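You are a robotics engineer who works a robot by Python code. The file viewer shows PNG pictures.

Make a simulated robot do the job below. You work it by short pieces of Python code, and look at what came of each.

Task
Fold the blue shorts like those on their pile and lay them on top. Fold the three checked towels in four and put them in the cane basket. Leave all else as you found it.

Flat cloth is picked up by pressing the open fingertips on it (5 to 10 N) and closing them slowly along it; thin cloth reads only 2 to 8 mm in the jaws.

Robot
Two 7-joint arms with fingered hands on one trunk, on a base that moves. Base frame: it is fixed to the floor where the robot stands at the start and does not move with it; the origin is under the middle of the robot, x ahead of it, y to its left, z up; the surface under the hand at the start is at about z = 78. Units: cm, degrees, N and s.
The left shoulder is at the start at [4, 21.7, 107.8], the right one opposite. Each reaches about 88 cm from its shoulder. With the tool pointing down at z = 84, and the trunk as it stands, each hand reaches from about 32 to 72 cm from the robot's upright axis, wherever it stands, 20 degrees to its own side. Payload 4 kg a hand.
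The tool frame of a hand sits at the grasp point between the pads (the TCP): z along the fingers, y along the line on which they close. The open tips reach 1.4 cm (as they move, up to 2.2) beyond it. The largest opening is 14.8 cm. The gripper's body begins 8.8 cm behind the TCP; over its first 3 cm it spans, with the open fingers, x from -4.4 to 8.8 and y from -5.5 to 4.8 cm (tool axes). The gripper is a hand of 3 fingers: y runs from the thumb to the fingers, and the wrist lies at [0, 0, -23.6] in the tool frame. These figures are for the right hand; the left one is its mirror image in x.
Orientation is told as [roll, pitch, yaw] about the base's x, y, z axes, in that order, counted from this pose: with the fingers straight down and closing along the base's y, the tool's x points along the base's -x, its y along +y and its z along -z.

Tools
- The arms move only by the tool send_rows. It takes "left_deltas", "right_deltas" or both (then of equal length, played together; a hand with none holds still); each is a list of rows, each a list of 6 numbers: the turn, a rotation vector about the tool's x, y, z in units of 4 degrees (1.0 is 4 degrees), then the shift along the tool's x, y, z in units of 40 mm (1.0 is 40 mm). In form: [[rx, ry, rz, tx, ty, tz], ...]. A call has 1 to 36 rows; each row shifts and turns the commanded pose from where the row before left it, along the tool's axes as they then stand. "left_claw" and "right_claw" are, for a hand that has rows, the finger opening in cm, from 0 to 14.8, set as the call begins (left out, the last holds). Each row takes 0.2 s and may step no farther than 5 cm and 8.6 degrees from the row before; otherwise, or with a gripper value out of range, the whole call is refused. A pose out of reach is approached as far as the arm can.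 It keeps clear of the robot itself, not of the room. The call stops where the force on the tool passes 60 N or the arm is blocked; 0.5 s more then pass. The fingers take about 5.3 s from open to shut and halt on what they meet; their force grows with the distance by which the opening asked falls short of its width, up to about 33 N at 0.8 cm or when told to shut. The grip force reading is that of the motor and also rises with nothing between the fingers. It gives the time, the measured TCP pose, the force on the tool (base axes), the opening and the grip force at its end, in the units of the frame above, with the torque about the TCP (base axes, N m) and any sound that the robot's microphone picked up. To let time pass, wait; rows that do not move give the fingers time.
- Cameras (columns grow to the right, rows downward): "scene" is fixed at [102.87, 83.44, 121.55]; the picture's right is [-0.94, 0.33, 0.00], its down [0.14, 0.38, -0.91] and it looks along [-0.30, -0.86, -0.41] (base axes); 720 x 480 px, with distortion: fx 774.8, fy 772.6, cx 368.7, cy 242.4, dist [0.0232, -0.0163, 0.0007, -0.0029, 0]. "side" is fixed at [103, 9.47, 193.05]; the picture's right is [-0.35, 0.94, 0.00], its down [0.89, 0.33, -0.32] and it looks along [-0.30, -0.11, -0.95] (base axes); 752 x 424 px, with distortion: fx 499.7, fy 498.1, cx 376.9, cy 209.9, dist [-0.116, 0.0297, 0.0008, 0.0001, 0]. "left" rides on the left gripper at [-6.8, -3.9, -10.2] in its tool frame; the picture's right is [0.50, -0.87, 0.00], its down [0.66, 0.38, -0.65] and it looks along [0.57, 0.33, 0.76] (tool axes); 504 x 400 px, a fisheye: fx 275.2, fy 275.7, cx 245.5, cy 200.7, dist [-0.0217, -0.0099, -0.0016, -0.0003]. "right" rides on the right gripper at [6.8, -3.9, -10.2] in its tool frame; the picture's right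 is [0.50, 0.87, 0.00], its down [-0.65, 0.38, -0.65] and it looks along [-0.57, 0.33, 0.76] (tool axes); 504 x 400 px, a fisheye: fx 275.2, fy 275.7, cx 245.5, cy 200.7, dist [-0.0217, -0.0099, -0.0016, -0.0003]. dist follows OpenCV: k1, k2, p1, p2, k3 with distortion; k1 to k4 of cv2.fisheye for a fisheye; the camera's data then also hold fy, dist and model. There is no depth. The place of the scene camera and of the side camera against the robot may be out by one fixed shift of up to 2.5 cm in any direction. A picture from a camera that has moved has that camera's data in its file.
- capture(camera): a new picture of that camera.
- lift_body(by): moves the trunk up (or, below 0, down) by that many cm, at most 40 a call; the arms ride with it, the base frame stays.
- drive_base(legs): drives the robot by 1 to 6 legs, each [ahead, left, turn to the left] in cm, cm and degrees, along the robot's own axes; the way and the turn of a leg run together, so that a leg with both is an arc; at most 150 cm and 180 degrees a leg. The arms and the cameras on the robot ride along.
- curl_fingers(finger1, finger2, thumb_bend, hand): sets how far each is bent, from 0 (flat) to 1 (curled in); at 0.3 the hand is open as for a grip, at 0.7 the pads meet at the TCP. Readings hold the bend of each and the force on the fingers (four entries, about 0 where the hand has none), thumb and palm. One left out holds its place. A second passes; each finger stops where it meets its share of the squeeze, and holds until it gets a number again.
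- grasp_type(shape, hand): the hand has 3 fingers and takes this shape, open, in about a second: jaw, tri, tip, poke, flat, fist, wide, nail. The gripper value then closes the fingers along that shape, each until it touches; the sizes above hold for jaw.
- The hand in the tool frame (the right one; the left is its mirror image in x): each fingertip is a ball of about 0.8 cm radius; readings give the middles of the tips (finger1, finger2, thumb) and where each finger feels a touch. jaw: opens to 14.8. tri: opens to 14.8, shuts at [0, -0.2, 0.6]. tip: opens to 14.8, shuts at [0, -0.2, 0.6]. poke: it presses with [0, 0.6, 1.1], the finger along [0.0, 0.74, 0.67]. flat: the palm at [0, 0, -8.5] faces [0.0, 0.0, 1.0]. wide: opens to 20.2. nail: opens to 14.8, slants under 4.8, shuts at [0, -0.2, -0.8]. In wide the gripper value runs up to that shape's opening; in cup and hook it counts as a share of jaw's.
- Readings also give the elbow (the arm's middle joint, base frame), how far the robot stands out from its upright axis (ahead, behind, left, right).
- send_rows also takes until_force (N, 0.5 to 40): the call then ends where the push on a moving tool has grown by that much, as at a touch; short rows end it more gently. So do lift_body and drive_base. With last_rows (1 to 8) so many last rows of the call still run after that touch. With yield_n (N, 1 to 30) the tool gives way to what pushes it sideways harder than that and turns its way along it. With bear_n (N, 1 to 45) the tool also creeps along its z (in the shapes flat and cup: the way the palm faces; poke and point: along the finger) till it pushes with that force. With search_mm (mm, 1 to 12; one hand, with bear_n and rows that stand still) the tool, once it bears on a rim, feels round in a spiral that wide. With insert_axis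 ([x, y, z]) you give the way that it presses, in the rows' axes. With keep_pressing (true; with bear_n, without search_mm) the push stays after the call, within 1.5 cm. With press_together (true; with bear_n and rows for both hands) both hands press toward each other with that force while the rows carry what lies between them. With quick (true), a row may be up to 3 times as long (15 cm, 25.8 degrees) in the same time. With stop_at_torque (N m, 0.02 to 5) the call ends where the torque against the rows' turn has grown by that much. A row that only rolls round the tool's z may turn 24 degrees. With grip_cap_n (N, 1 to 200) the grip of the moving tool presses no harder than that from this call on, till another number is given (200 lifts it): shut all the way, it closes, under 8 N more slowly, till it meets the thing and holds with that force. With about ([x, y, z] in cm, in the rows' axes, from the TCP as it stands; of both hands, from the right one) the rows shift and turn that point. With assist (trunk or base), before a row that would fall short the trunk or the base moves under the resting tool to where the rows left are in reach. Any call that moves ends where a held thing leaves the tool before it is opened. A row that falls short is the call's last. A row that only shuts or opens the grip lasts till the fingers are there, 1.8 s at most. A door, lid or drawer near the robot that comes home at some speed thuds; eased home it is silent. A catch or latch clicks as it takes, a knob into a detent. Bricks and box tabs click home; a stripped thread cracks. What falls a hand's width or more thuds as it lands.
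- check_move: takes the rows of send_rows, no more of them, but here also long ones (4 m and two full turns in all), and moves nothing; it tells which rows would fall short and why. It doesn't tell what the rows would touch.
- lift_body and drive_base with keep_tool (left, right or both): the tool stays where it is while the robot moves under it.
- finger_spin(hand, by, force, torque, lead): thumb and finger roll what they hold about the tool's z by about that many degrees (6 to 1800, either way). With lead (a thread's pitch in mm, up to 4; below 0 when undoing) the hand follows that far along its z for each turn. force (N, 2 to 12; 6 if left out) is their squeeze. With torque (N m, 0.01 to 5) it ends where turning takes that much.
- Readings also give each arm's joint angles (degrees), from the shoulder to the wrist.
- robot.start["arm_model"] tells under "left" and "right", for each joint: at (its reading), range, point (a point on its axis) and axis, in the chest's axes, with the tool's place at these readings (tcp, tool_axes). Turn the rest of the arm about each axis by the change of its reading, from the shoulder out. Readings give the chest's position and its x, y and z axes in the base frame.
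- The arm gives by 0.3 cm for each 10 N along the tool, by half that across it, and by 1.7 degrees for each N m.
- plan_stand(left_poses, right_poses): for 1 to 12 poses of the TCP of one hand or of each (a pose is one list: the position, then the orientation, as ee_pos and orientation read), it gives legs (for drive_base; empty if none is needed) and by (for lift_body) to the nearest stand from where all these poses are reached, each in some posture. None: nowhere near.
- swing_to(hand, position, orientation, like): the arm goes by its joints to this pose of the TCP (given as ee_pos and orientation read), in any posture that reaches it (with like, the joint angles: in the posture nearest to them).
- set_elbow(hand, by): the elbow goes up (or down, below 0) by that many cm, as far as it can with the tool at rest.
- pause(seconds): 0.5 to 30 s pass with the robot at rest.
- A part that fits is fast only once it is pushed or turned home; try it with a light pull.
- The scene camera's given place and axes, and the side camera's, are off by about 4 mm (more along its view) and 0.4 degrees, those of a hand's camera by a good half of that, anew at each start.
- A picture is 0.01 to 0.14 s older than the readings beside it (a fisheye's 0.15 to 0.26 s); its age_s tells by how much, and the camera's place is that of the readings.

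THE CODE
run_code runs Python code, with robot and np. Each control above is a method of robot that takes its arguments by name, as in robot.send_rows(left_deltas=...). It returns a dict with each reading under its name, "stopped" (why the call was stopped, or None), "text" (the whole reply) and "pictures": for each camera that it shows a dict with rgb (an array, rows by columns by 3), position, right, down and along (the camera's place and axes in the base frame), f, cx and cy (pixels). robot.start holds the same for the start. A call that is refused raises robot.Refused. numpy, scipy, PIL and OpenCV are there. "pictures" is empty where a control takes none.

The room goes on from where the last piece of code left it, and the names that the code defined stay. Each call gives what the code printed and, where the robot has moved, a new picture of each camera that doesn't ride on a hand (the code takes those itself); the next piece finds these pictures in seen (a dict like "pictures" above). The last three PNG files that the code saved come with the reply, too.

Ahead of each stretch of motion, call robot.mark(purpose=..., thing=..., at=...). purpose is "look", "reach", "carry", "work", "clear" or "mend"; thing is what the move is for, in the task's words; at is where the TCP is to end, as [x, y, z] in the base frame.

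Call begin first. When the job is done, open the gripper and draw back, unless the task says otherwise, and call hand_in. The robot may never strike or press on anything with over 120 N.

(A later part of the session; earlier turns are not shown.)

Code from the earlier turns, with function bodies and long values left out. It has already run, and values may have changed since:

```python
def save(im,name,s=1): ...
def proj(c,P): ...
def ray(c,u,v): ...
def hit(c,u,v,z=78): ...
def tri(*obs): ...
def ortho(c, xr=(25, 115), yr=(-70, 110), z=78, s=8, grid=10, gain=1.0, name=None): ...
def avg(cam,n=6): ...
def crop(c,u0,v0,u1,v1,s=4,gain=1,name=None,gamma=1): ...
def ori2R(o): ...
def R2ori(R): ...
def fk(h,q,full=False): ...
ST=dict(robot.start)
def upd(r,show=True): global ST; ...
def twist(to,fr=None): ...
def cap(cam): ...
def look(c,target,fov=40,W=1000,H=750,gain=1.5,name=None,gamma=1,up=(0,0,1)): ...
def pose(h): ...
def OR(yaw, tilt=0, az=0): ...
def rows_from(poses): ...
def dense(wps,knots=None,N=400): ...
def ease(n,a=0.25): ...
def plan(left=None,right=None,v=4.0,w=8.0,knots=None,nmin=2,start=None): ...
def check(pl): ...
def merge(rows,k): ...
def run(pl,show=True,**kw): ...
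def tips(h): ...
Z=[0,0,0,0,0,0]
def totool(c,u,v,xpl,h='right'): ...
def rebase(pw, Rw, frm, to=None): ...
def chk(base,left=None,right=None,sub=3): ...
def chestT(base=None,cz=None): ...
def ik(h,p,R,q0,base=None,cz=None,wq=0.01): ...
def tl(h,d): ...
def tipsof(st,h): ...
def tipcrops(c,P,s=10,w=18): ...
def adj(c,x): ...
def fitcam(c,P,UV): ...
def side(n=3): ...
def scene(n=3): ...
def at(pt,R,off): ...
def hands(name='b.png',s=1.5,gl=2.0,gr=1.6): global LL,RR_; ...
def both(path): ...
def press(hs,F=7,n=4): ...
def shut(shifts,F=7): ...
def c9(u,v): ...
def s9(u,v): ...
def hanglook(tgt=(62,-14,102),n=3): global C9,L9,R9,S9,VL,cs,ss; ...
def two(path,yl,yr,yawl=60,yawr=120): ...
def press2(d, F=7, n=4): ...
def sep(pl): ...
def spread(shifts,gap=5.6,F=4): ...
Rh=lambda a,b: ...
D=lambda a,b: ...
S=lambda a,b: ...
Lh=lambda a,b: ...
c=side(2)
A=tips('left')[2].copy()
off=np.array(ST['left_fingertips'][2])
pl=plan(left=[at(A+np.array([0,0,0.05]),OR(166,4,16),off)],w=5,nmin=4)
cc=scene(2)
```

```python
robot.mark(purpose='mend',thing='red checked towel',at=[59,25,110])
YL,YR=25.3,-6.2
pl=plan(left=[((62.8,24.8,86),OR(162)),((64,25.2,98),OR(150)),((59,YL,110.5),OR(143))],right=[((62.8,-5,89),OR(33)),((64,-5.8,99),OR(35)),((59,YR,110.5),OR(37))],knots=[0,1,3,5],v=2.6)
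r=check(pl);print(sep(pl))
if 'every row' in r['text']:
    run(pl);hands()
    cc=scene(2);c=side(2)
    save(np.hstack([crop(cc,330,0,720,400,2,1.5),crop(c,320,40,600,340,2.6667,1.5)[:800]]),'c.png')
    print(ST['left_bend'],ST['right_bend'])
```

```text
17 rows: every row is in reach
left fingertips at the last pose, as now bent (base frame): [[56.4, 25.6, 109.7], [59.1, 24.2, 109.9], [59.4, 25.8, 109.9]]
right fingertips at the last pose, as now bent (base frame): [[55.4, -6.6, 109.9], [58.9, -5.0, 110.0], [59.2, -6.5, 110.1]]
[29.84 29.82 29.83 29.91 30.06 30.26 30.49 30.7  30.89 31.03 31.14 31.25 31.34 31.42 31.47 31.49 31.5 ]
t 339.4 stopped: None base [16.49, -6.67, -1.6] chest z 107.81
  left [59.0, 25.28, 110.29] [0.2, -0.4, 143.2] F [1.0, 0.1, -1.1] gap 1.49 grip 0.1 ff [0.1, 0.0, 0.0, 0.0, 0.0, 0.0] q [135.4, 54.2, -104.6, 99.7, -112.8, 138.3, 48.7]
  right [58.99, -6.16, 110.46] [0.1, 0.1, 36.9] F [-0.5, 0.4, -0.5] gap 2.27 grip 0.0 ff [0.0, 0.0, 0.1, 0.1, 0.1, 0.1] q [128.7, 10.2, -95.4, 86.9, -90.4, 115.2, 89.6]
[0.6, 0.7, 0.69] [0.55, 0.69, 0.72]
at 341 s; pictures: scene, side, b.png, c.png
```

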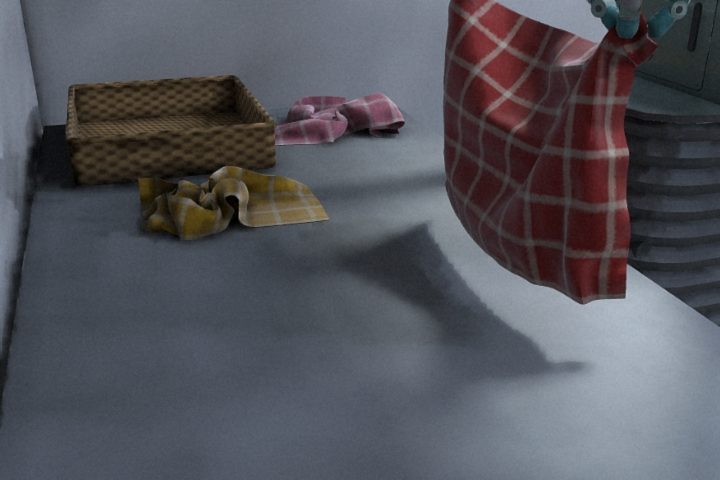

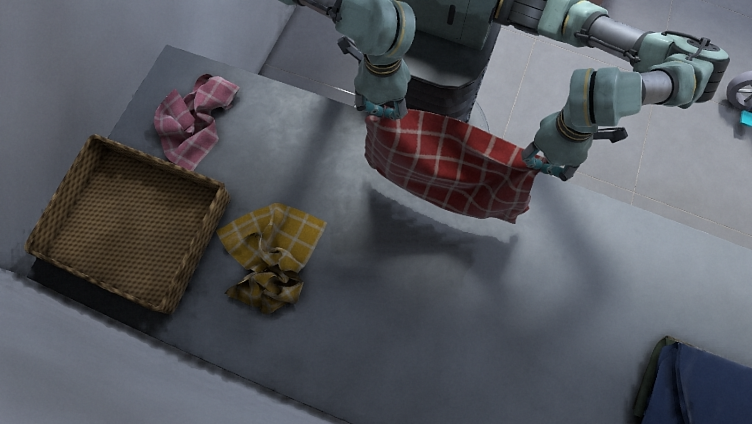

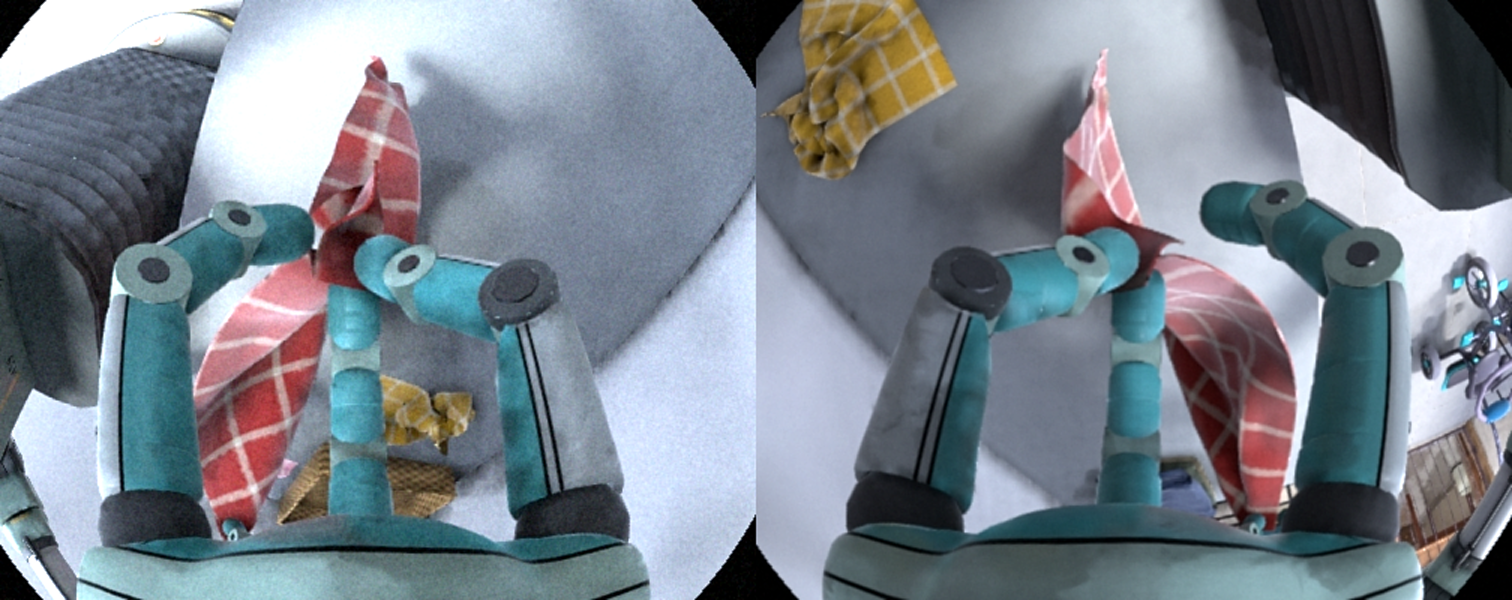

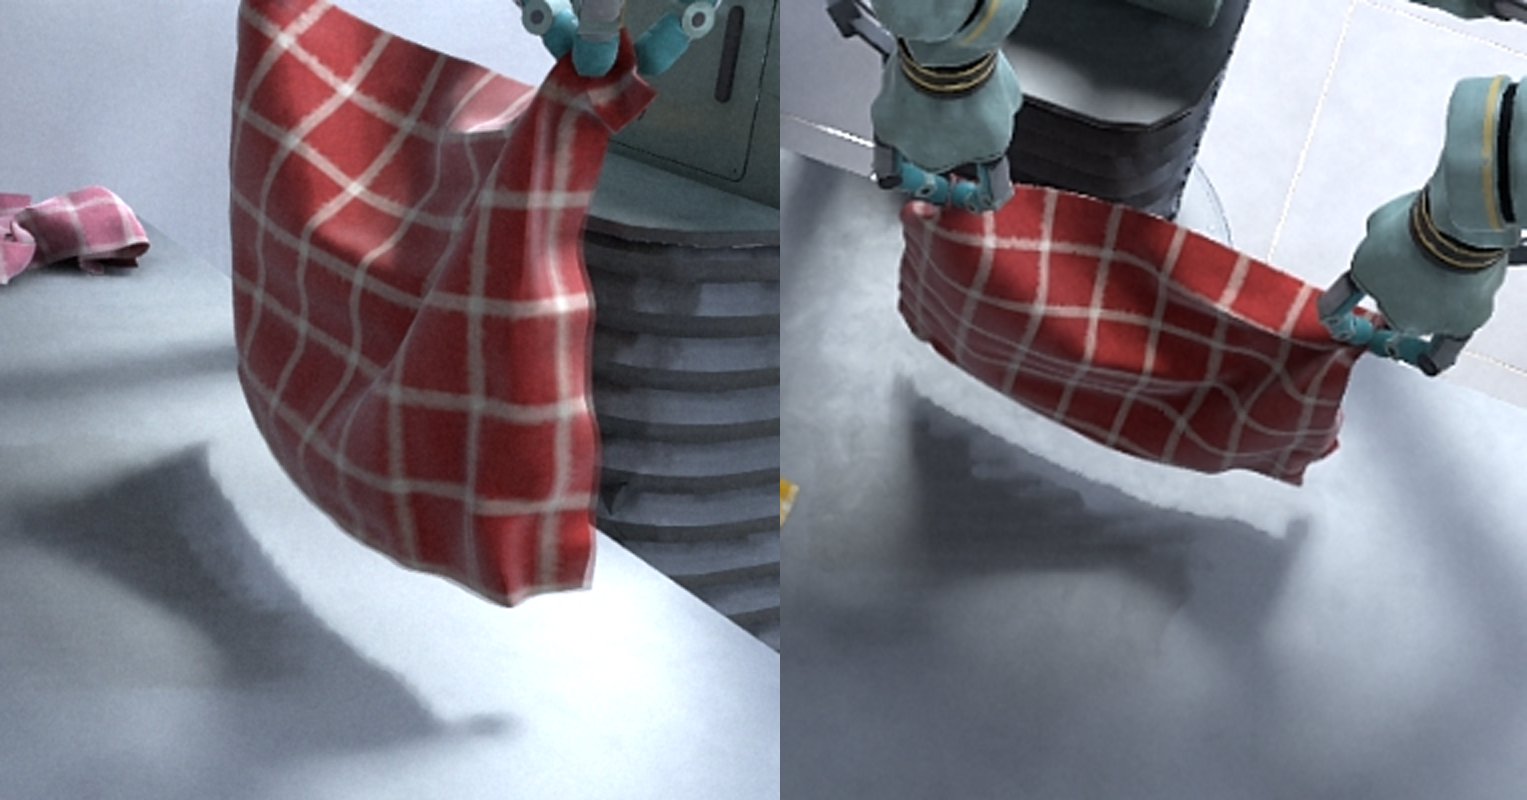

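```python
S=lambda a,b:(cc,330+a/2,b/2);D=lambda a,b:(c,320+(a-780)/2.6667,40+b/2.6667)
P=[]
for s,d in [((330,8),(1050,189)),((385,32),(1114,205)),((440,55),(1181,229)),((494,74),(1246,258))]:
    t=tri(S(*s),D(*d));print(t);P.append(t[0])
print(tips('left'),tips('right'))
print('BL corner',tri(S(590,587),D(1338,448)),'BL fold',tri(S(512,605),D(1300,485)))
print('BR',tri(S(238,372),D(902,312)),tri(S(238,372),(RR_,(1105-756)/1.5,50/1.5)))
print('mid',tri(S(365,540),D(1172,460)),tri(S(300,487),D(1058,412)))
```

```text
(array([ 57.15,   0.22, 109.04]), [1.2630486518541075, 1.2630486518541197])
(array([ 56.18,   4.84, 108.22]), [1.173770255405199, 1.173770255405184])
(array([ 55.84,   9.94, 107.63]), [1.0508641578729092, 1.0508641578729163])
(array([ 56.03,  15.06, 107.35]), [0.856069387290143, 0.8560693872901629])
[[ 56.33  25.68 109.83]
 [ 59.01  24.22 109.92]
 [ 59.37  25.75 109.82]] [[ 55.44  -6.58 110.  ]
 [ 58.95  -4.9  110.03]
 [ 59.2   -6.47 110.09]]
BL corner (array([57.68, 29.4 , 85.12]), [0.422008351855752, 0.4220083518557525]) BL fold (array([61.12, 27.6 , 83.69]), [0.02372129157241009, 0.023721291572412772])
BR (array([ 57.66, -10.68,  82.37]), [0.2947421444682296, 0.2947421444682297]) (array([ 58.55, -10.42,  82.51]), [0.40914101051170365, 0.4091410105117077])
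mid (array([62.63, 16.46, 82.4 ]), [0.28210048691359146, 0.282100486913583]) (array([61.13,  5.65, 80.76]), [0.1512098286403001, 0.15120982864031188])
at 341 s; pictures: none, as the robot has not moved
```

```python
YL,YR=26.4,-7.2
robot.mark(purpose='work',thing='red checked towel (first fold)',at=[77.5,YL,91])
path=[(58.5,108),(61.5,105.3),(67.5,102.3),(73.5,96.5),(77.5,91)]
pl=plan(left=[((x,YL,z),OR(143)) for x,z in path],right=[((x,YR,z),OR(37)) for x,z in path],v=2.0)
r=check(pl)
if 'every row' in r['text']:
    run(pl);hands()
    cc=scene(2);c=side(2)
    ortho(c,(48,85),(-20,40),78.3,18,5,1.3,'a.png')
    save(crop(cc,250,100,720,420,2.6,1.5),'c.png')
```

```text
20 rows: every row is in reach
left fingertips at the last pose, as now bent (base frame): [[75.0, 26.7, 90.5], [77.7, 25.4, 90.7], [78.0, 26.8, 90.7]]
right fingertips at the last pose, as now bent (base frame): [[74.0, -7.6, 90.5], [77.5, -5.9, 90.7], [77.8, -7.5, 90.8]]
t 345.7 stopped: None base [16.49, -6.67, -1.6] chest z 107.88
  left [77.66, 26.35, 91.07] [-0.2, 0.2, 142.7] F [0.5, 0.1, -0.2] gap 1.49 grip 0.1 ff [0.0, 0.1, 0.0, 0.1, 0.0, 0.0] q [104.3, 40.7, -104.0, 67.6, -113.5, 108.7, 44.7]
  right [77.59, -7.15, 91.05] [-0.4, 0.0, 37.4] F [-0.8, 0.8, -0.1] gap 2.27 grip 0.2 ff [0.1, 0.0, 0.1, 0.0, 0.1, 0.0] q [104.7, -0.5, -108.8, 51.8, -99.0, 102.1, 68.3]
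at 346 s; pictures: scene, side, b.png, a.png, c.png
```

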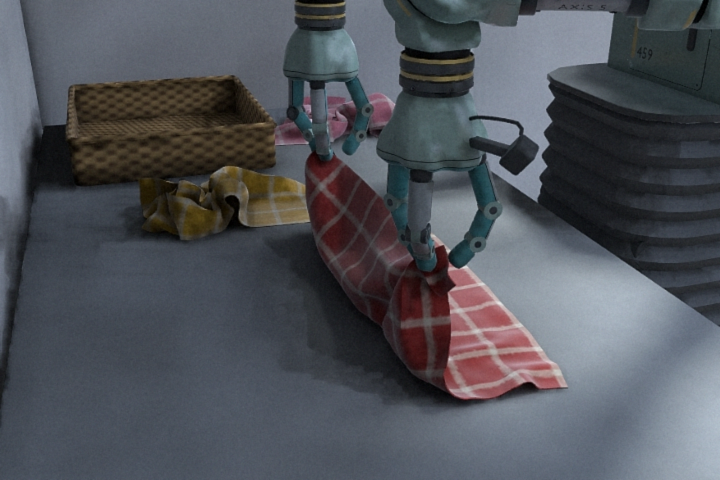

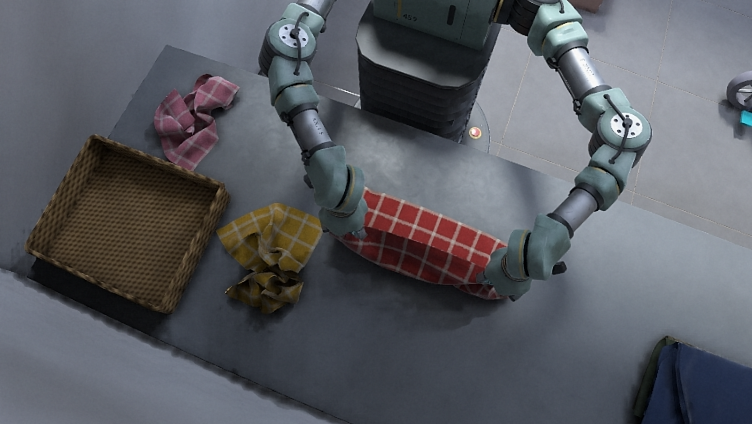

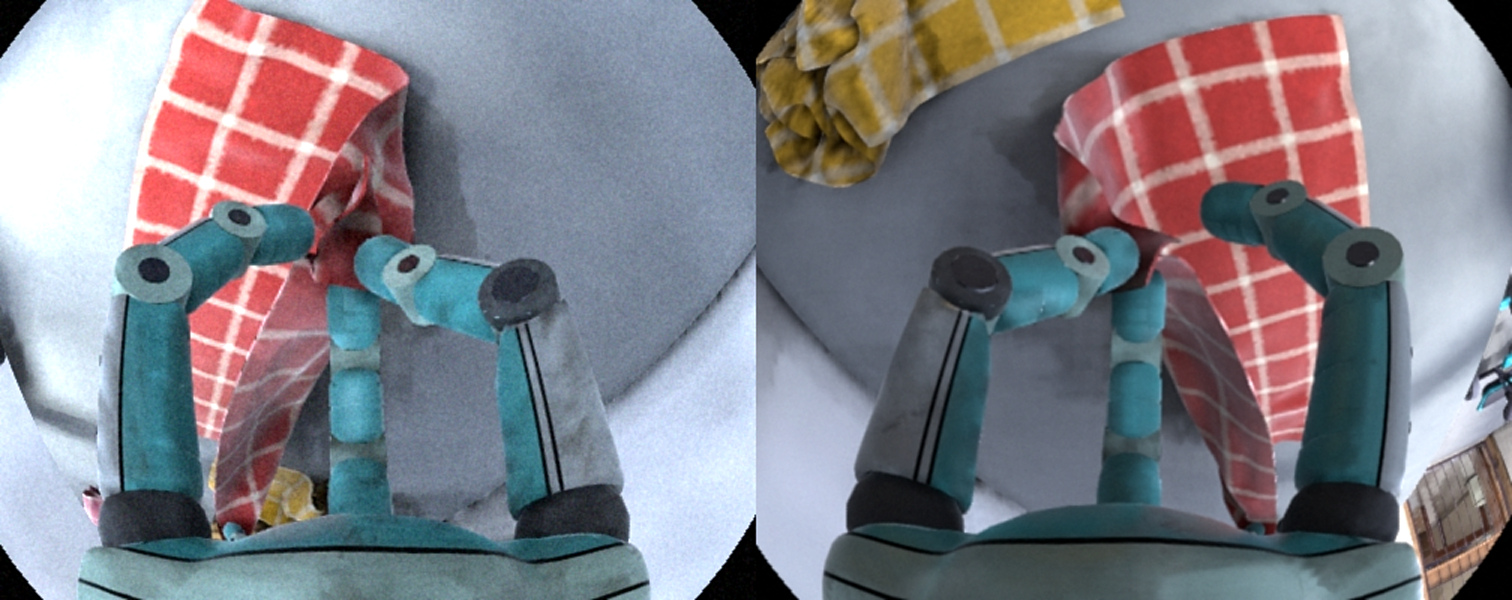

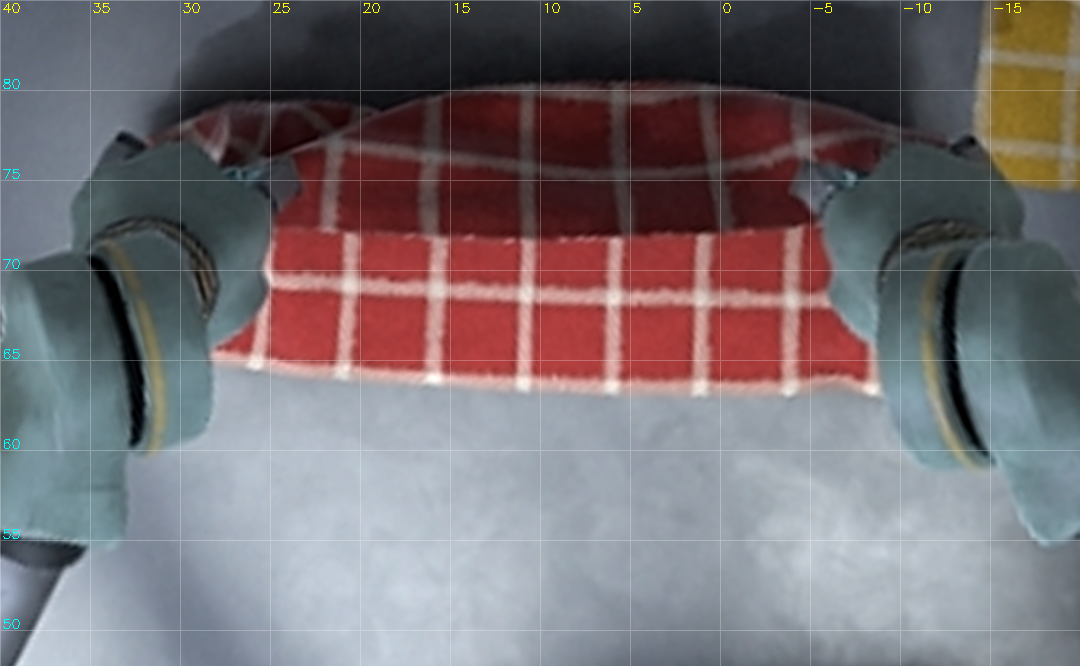

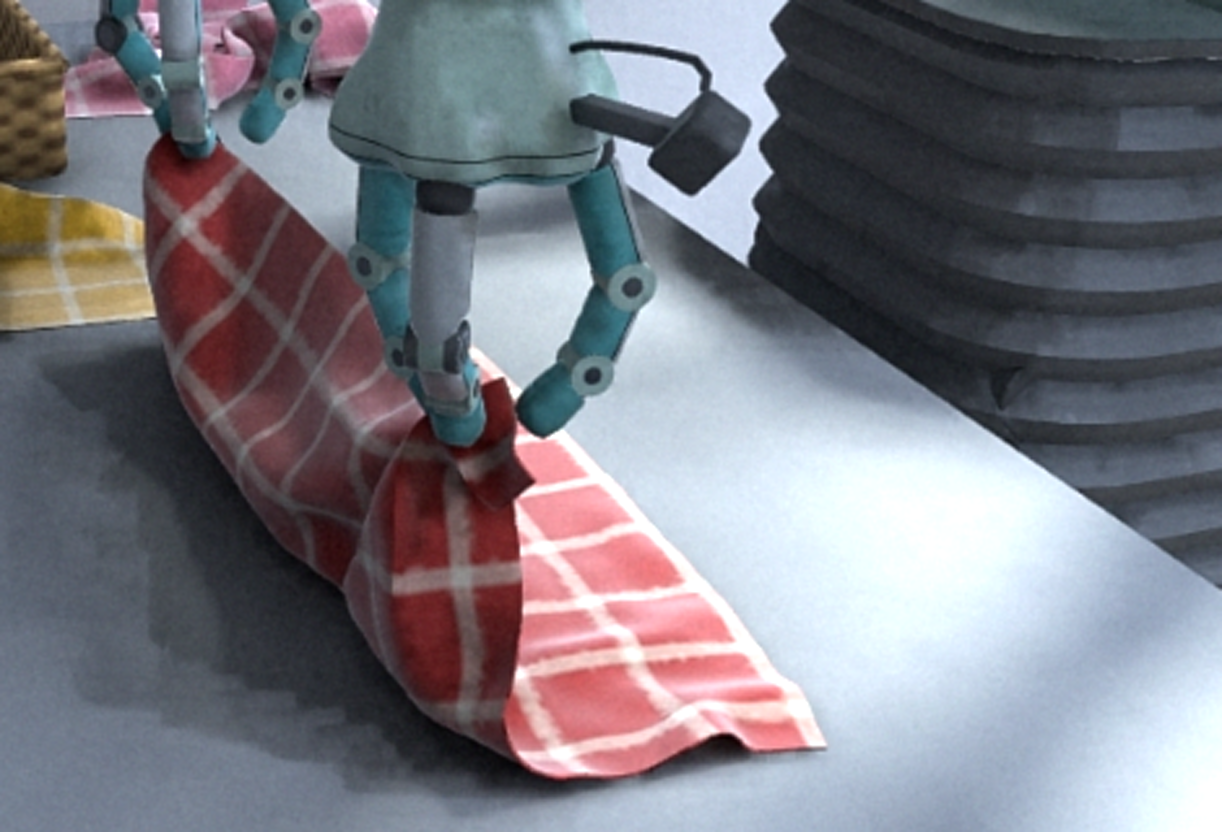

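```python
CL=hit(cc,568,387.7,78.2);CR=hit(RR_,(1340-756)/1.5,14/1.5,78.2);print(CL,CR,hit(LL,205/1.5,0,78.2))
xl,xr=CL[0]+0.1,CR[0]+0.2
ym=(CL[1]+CR[1])/2;YL,YR=ym+16.9,ym-16.9;print(xl,xr,YL,YR)
robot.mark(purpose='work',thing='red checked towel (first fold)',at=[xl,YL,80])
path=[(10,89.6,148),(5.2,85.6,154),(1.6,82.6,158),(0.4,81.3,159)]
pl=plan(left=[((xl+d,YL,z),OR(y)) for d,z,y in path],right=[((xr+d,YR,z),OR(37-(y-143)*10/16)) for d,z,y in path],v=1.8)
r=check(pl);print(sep(pl))
if 'every row' in r['text'] and sep(pl).max()<34.2:
    run(pl);hands()
    cc=scene(2);c=side(2)
    ortho(c,(52,89),(-20,40),78.3,18,5,1.3,'a.png')
    save(crop(cc,250,130,670,430,2.8,1.4),'c.png')
```

```text
[65.88 32.81 78.2 ] [ 62.81 -11.2   78.2 ] [65.87 31.75 78.2 ]
65.98245560352234 63.013090963588866 27.704297330945145 -6.095702669054852
13 rows: every row is in reach
left fingertips at the last pose, as now bent (base frame): [[63.8, 27.3, 80.8], [66.7, 26.7, 80.9], [66.6, 28.1, 81.0]]
right fingertips at the last pose, as now bent (base frame): [[59.8, -5.8, 80.8], [63.5, -4.8, 80.9], [63.5, -6.4, 81.0]]
[33.63 33.88 34.03 33.87 33.88 33.89 33.88 33.89 33.9  33.91 33.92 33.93 33.93]
t 349.7 stopped: None base [16.49, -6.67, -1.6] chest z 107.88
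  left [66.34, 27.65, 81.29] [0.0, -0.1, 159.2] F [0.5, 0.4, 0.3] gap 1.49 grip 0.1 ff [0.0, 0.0, 0.0, 0.0, 0.1, 0.1] q [93.4, 58.5, -100.0, 100.7, -120.3, 99.4, 82.1]
  right [63.4, -5.95, 81.27] [0.2, 0.1, 26.8] F [-0.8, 0.2, 0.6] gap 2.27 grip 0.1 ff [0.1, 0.1, 0.0, 0.0, 0.0, 0.0] q [97.7, 10.0, -105.8, 96.0, -110.0, 88.9, 119.8]
at 350 s; pictures: scene, side, b.png, a.png, c.png
```

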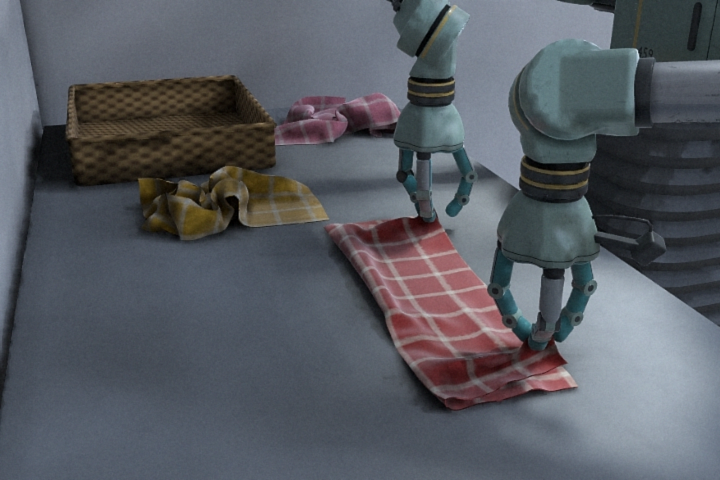

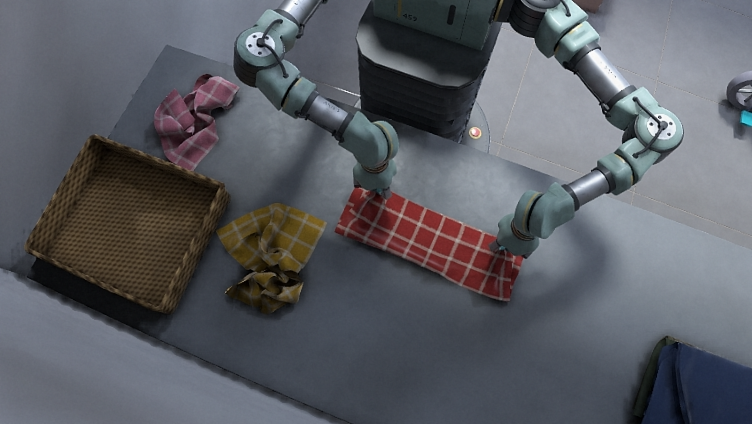

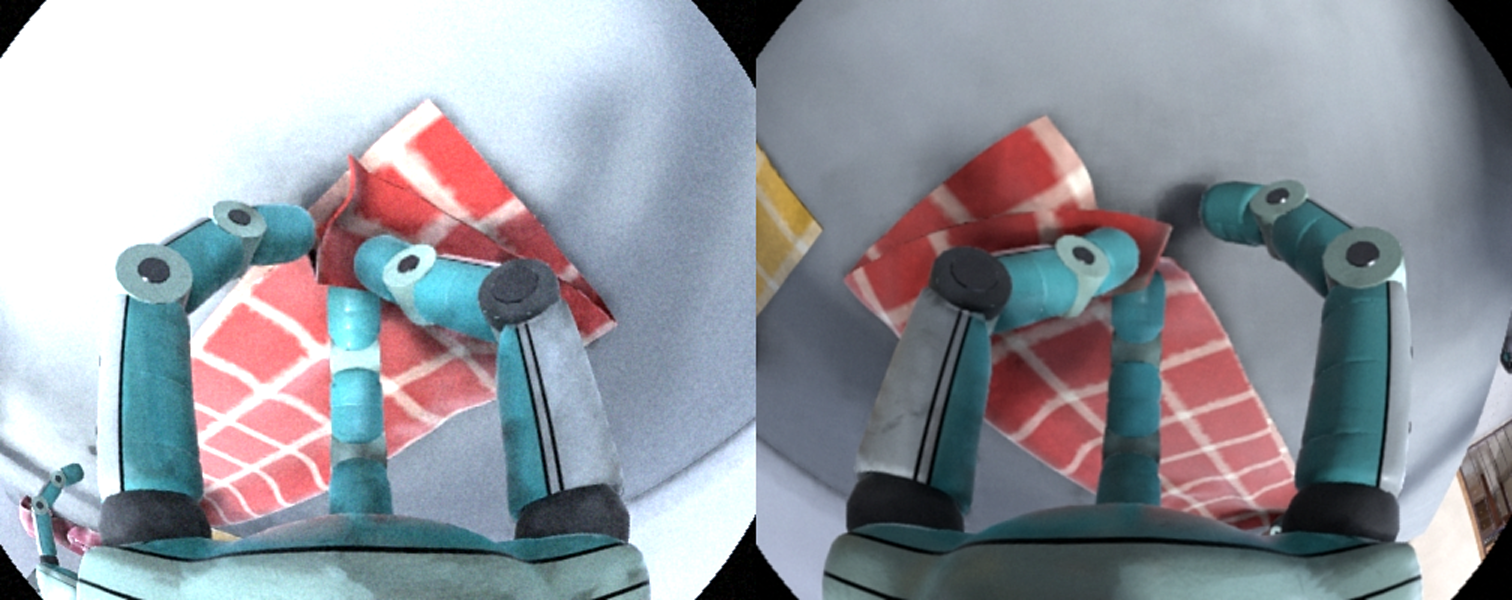

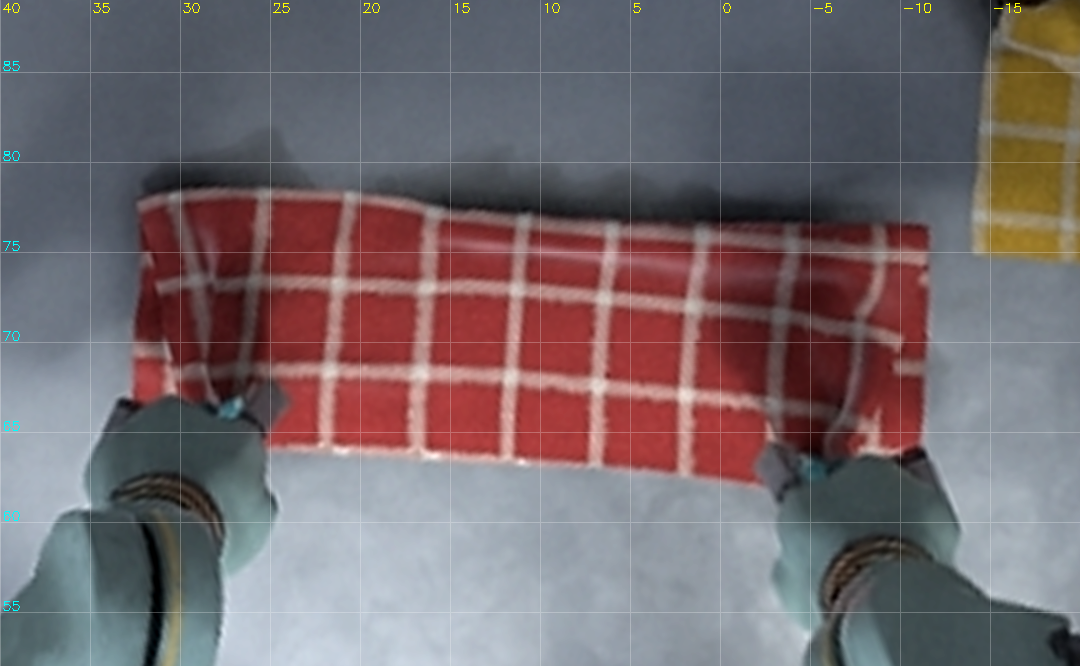

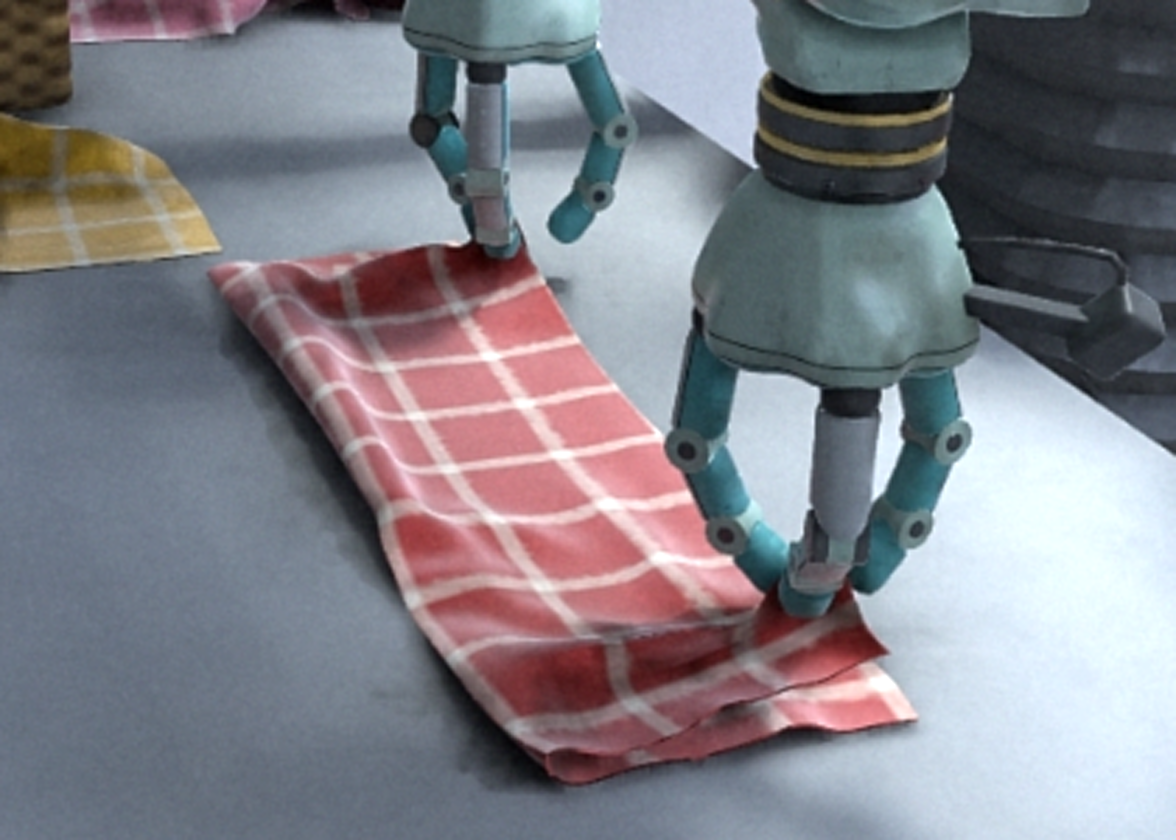

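```python
upd(robot.send_rows(left_deltas=[tl('left',(-0.15,0.1,-0.5))]*3+[Z]*3,right_deltas=[tl('right',(0.1,-0.1,-0.5))]*3+[Z]*3,bear_n=4,keep_pressing=True))
n=6
upd(robot.send_rows(left_deltas=[tl('left',(-0.3/n,1.1/n,0))]*n+[Z],right_deltas=[tl('right',(0,-1.6/n,0))]*n+[Z],left_claw=4.2,right_claw=4.2,bear_n=3))
hands()
cc=scene(2);c=side(2)
ortho(c,(52,89),(-20,40),78.3,18,5,1.3,'a.png')
save(crop(cc,250,130,670,430,2.8,1.4),'c.png')
```

```text
t 351.3 stopped: None base [16.49, -6.67, -1.6] chest z 107.88
  left [65.96, 27.89, 79.43] [0.0, 0.1, 159.2] F [1.9, -0.8, 5.1] gap 1.48 grip 0.9 ff [0.6, 0.1, 0.0, 0.0, 0.1, 0.1] q [90.8, 59.1, -99.8, 101.1, -121.0, 96.8, 83.3]
  right [63.68, -6.3, 79.51] [0.2, 0.0, 26.8] F [-0.7, 1.2, 3.1] gap 2.27 grip 0.1 ff [0.0, 0.0, 0.0, 0.0, 0.0, 0.1] q [95.9, 10.2, -106.8, 95.2, -111.2, 87.6, 119.8]
t 353.4 stopped: None base [16.49, -6.67, -1.6] chest z 107.88
  left [65.63, 28.99, 79.51] [-0.1, 0.1, 159.2] F [0.6, -0.1, 6.3] gap 1.35 grip 1.3 ff [0.0, 0.0, 0.0, 0.0, 0.0, 0.0] q [91.0, 60.4, -100.0, 100.9, -121.0, 96.9, 81.8]
  right [63.64, -7.92, 79.6] [0.3, -0.2, 26.8] F [-1.5, 1.2, 5.0] gap 4.46 grip 0.0 ff [0.0, 0.1, 0.1, 0.0, 0.1, 0.0] q [96.1, 12.7, -107.0, 97.3, -111.5, 87.2, 119.5]
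at 354 s; pictures: scene, side, b.png, a.png, c.png
```

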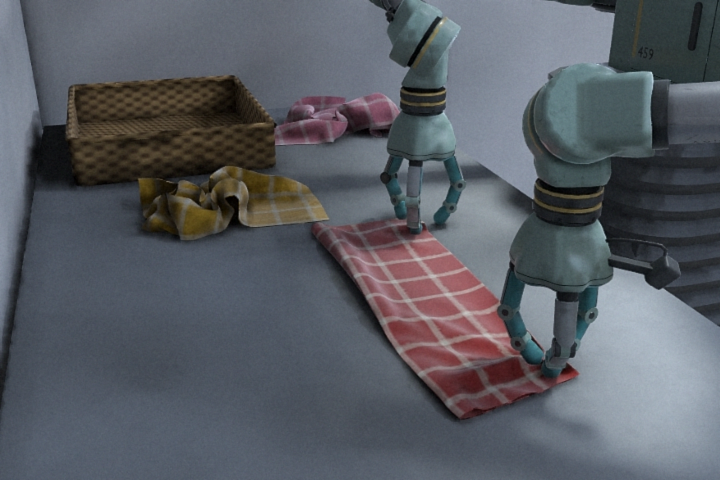

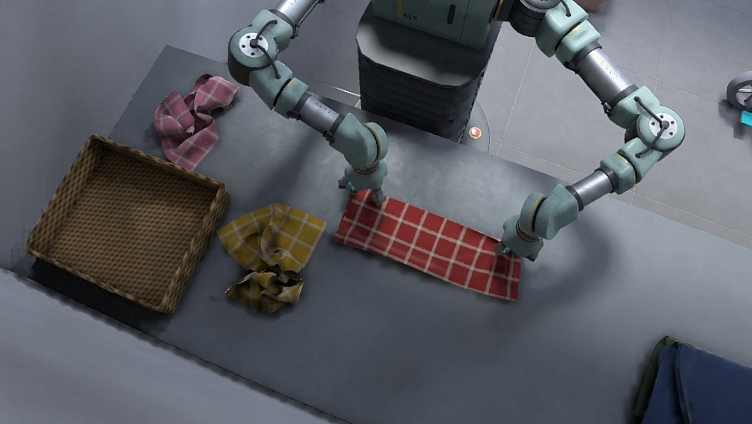

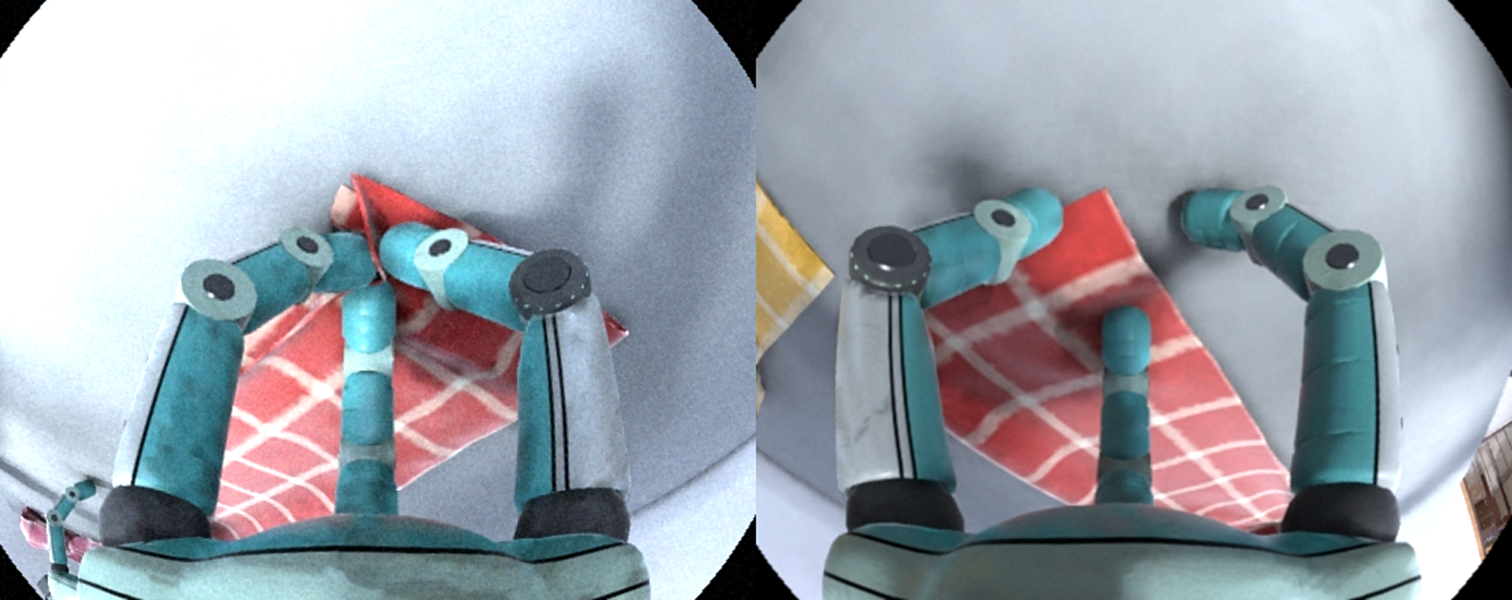

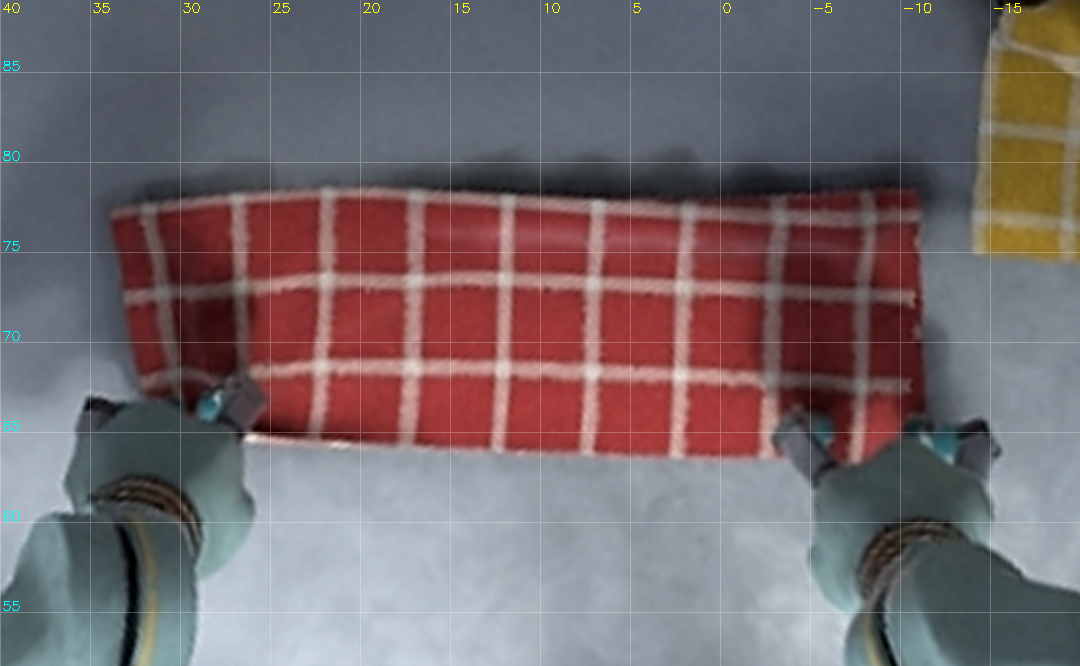

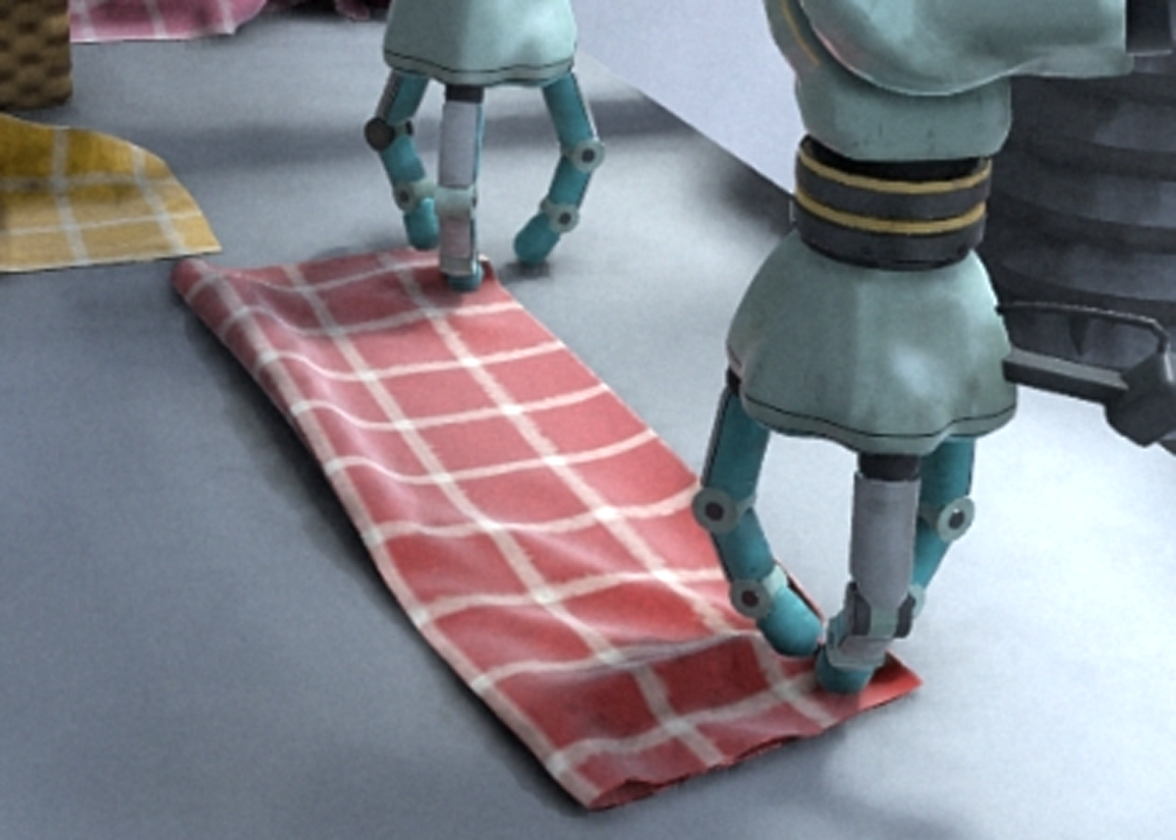

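```python
print(ST['left_bend'],ST['left_shape'],ST['left_fingertips'])
r=upd(robot.send_rows(left_deltas=[tl('left',(0,0.15,0.01))]*5+[Z],left_claw=4.8))
print(ST['left_bend'],ST['left_shape'],ST['left_fingertips'])
hands()
cc=scene(2)
save(crop(cc,250,130,670,430,2.8,1.4),'c.png')
```

```text
[0.71, 0.69, 0.65] jaw [[-0.49, 0.22, 0.4], [1.08, 0.47, 0.42], [0.04, -1.39, 0.36]]
t 355.4 stopped: None base [16.49, -6.67, -1.6] chest z 107.88
  left [65.63, 29.73, 79.34] [0.0, 0.0, 159.1] F [0.1, -0.3, 1.8] gap 2.65 grip 3.8 ff [0.0, 0.0, 0.0, 0.1, 0.0, 0.0] q [90.9, 61.0, -100.1, 100.3, -120.9, 96.8, 80.6]
  right [63.68, -7.86, 79.64] [0.4, -0.3, 26.8] F [-1.0, 2.0, 5.2] gap 4.19 grip 0.0 ff [0.1, 0.1, 0.1, 0.0, 0.0, 0.1] q [96.1, 12.8, -106.9, 97.4, -111.6, 87.1, 119.6]
[0.7, 0.69, 0.63] jaw [[-1.0, 0.51, 0.14], [1.2, 0.63, 0.21], [-0.05, -1.58, 0.21]]
at 356 s; pictures: scene, side, b.png, c.png
```

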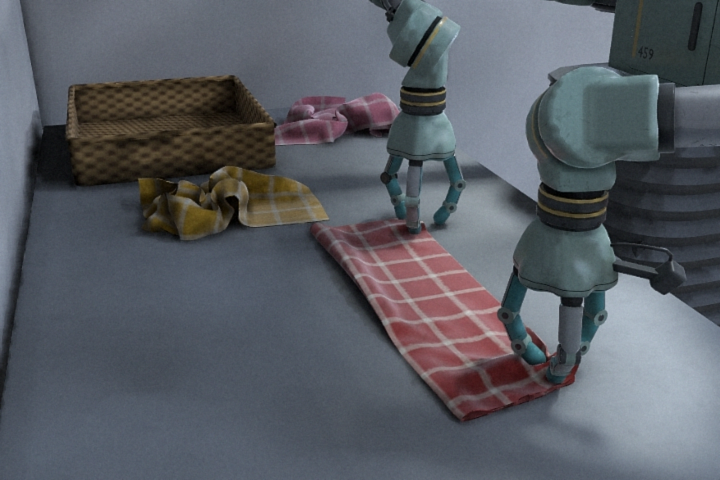

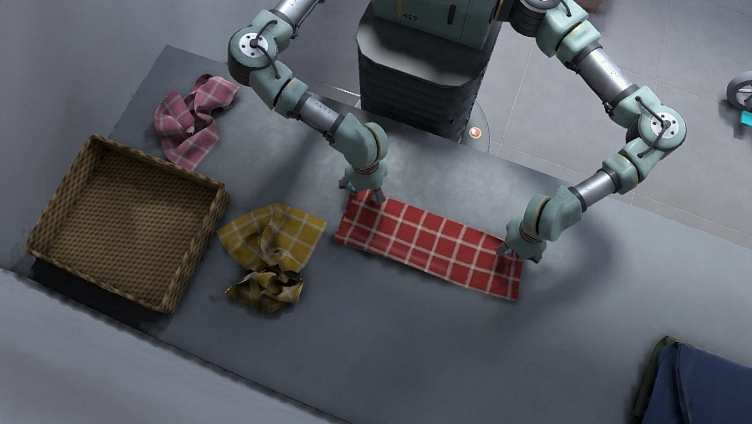

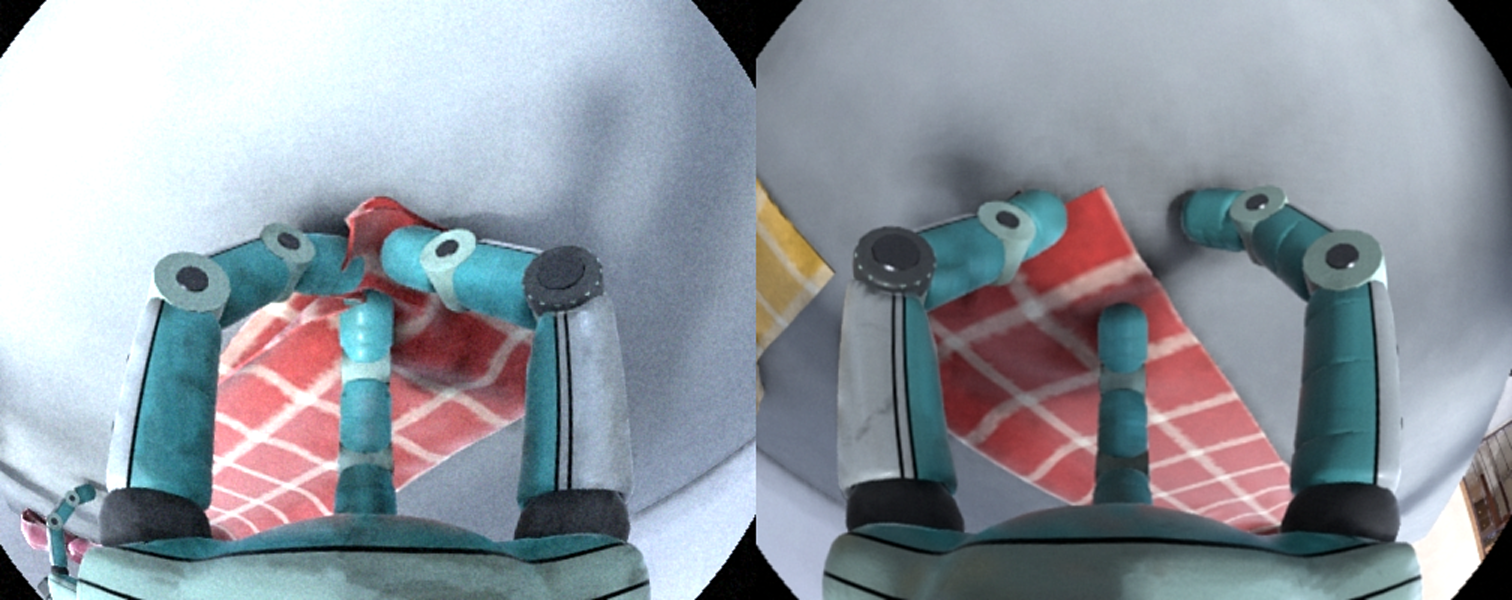

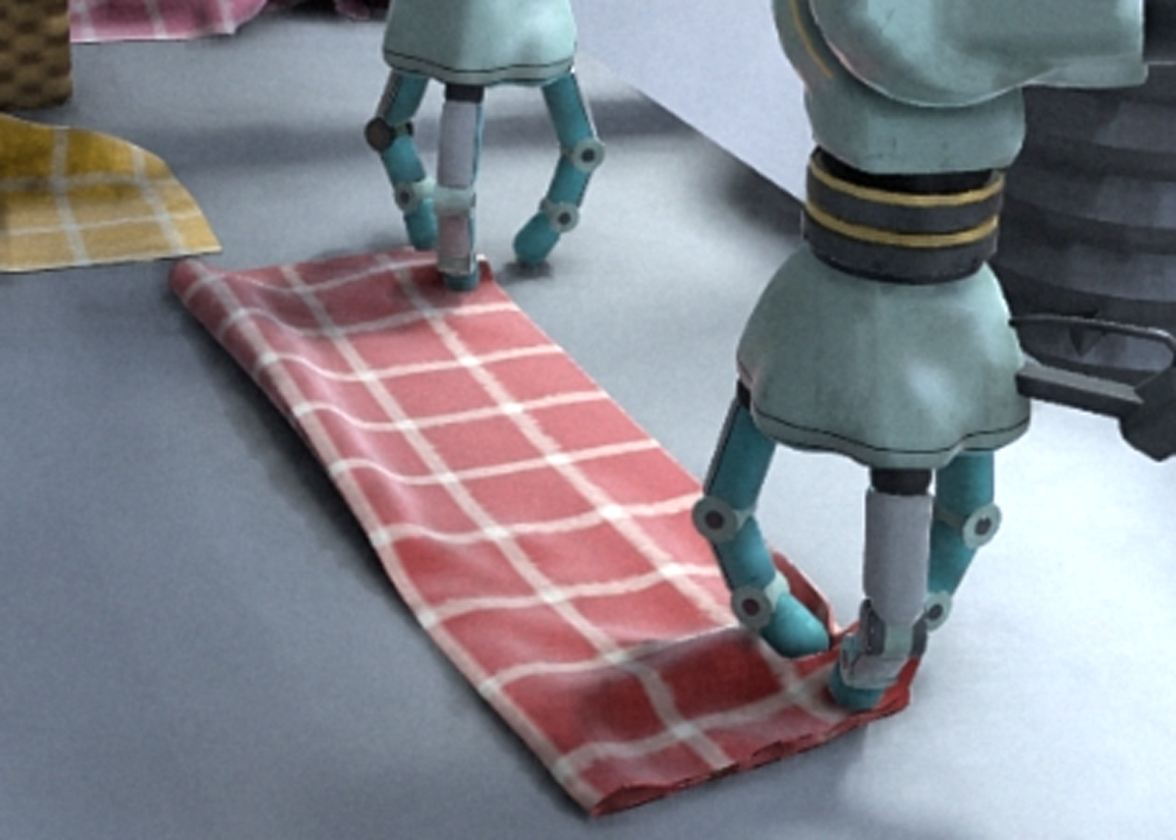

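```python
robot.mark(purpose='clear',thing='red checked towel',at=[64,31,84])
r=upd(robot.send_rows(left_deltas=[tl('left',(0,0,0.35))]*2+[Z]*2+[tl('left',(-0.3,0.3,0.9))]*4,right_deltas=[tl('right',(0,0,0.35))]*2+[Z]*2+[tl('right',(0,0,1.0))]*4,left_claw=5.6,right_claw=5.6))
print(ST['left_bend'],ST['left_shape'],ST['left_fingertips'])
hands()
cc=scene(2);c=side(2)
ortho(c,(52,89),(-20,40),78.3,18,5,1.3,'a.png')
save(crop(cc,250,130,670,430,2.8,1.4),'c.png')
```

```text
t 357.9 stopped: None base [16.49, -6.67, -1.6] chest z 107.88
  left [64.38, 30.95, 83.57] [0.0, -0.1, 159.1] F [0.5, -0.2, -0.8] gap 5.51 grip 0.1 ff [0.0, 0.0, 0.1, 0.0, 0.0, 0.1] q [96.5, 64.1, -99.8, 103.1, -120.6, 103.2, 77.0]
  right [63.66, -7.84, 84.16] [0.2, 0.0, 26.8] F [-0.4, 0.1, -0.8] gap 5.65 grip 0.0 ff [0.0, 0.1, 0.1, 0.1, 0.1, 0.1] q [100.8, 13.1, -104.8, 97.8, -108.1, 91.0, 117.2]
[0.55, 0.55, 0.56] jaw [[-3.13, 1.76, 0.58], [3.16, 1.77, 0.64], [-0.01, -3.49, 0.62]]
at 358 s; pictures: scene, side, b.png, a.png, c.png
```

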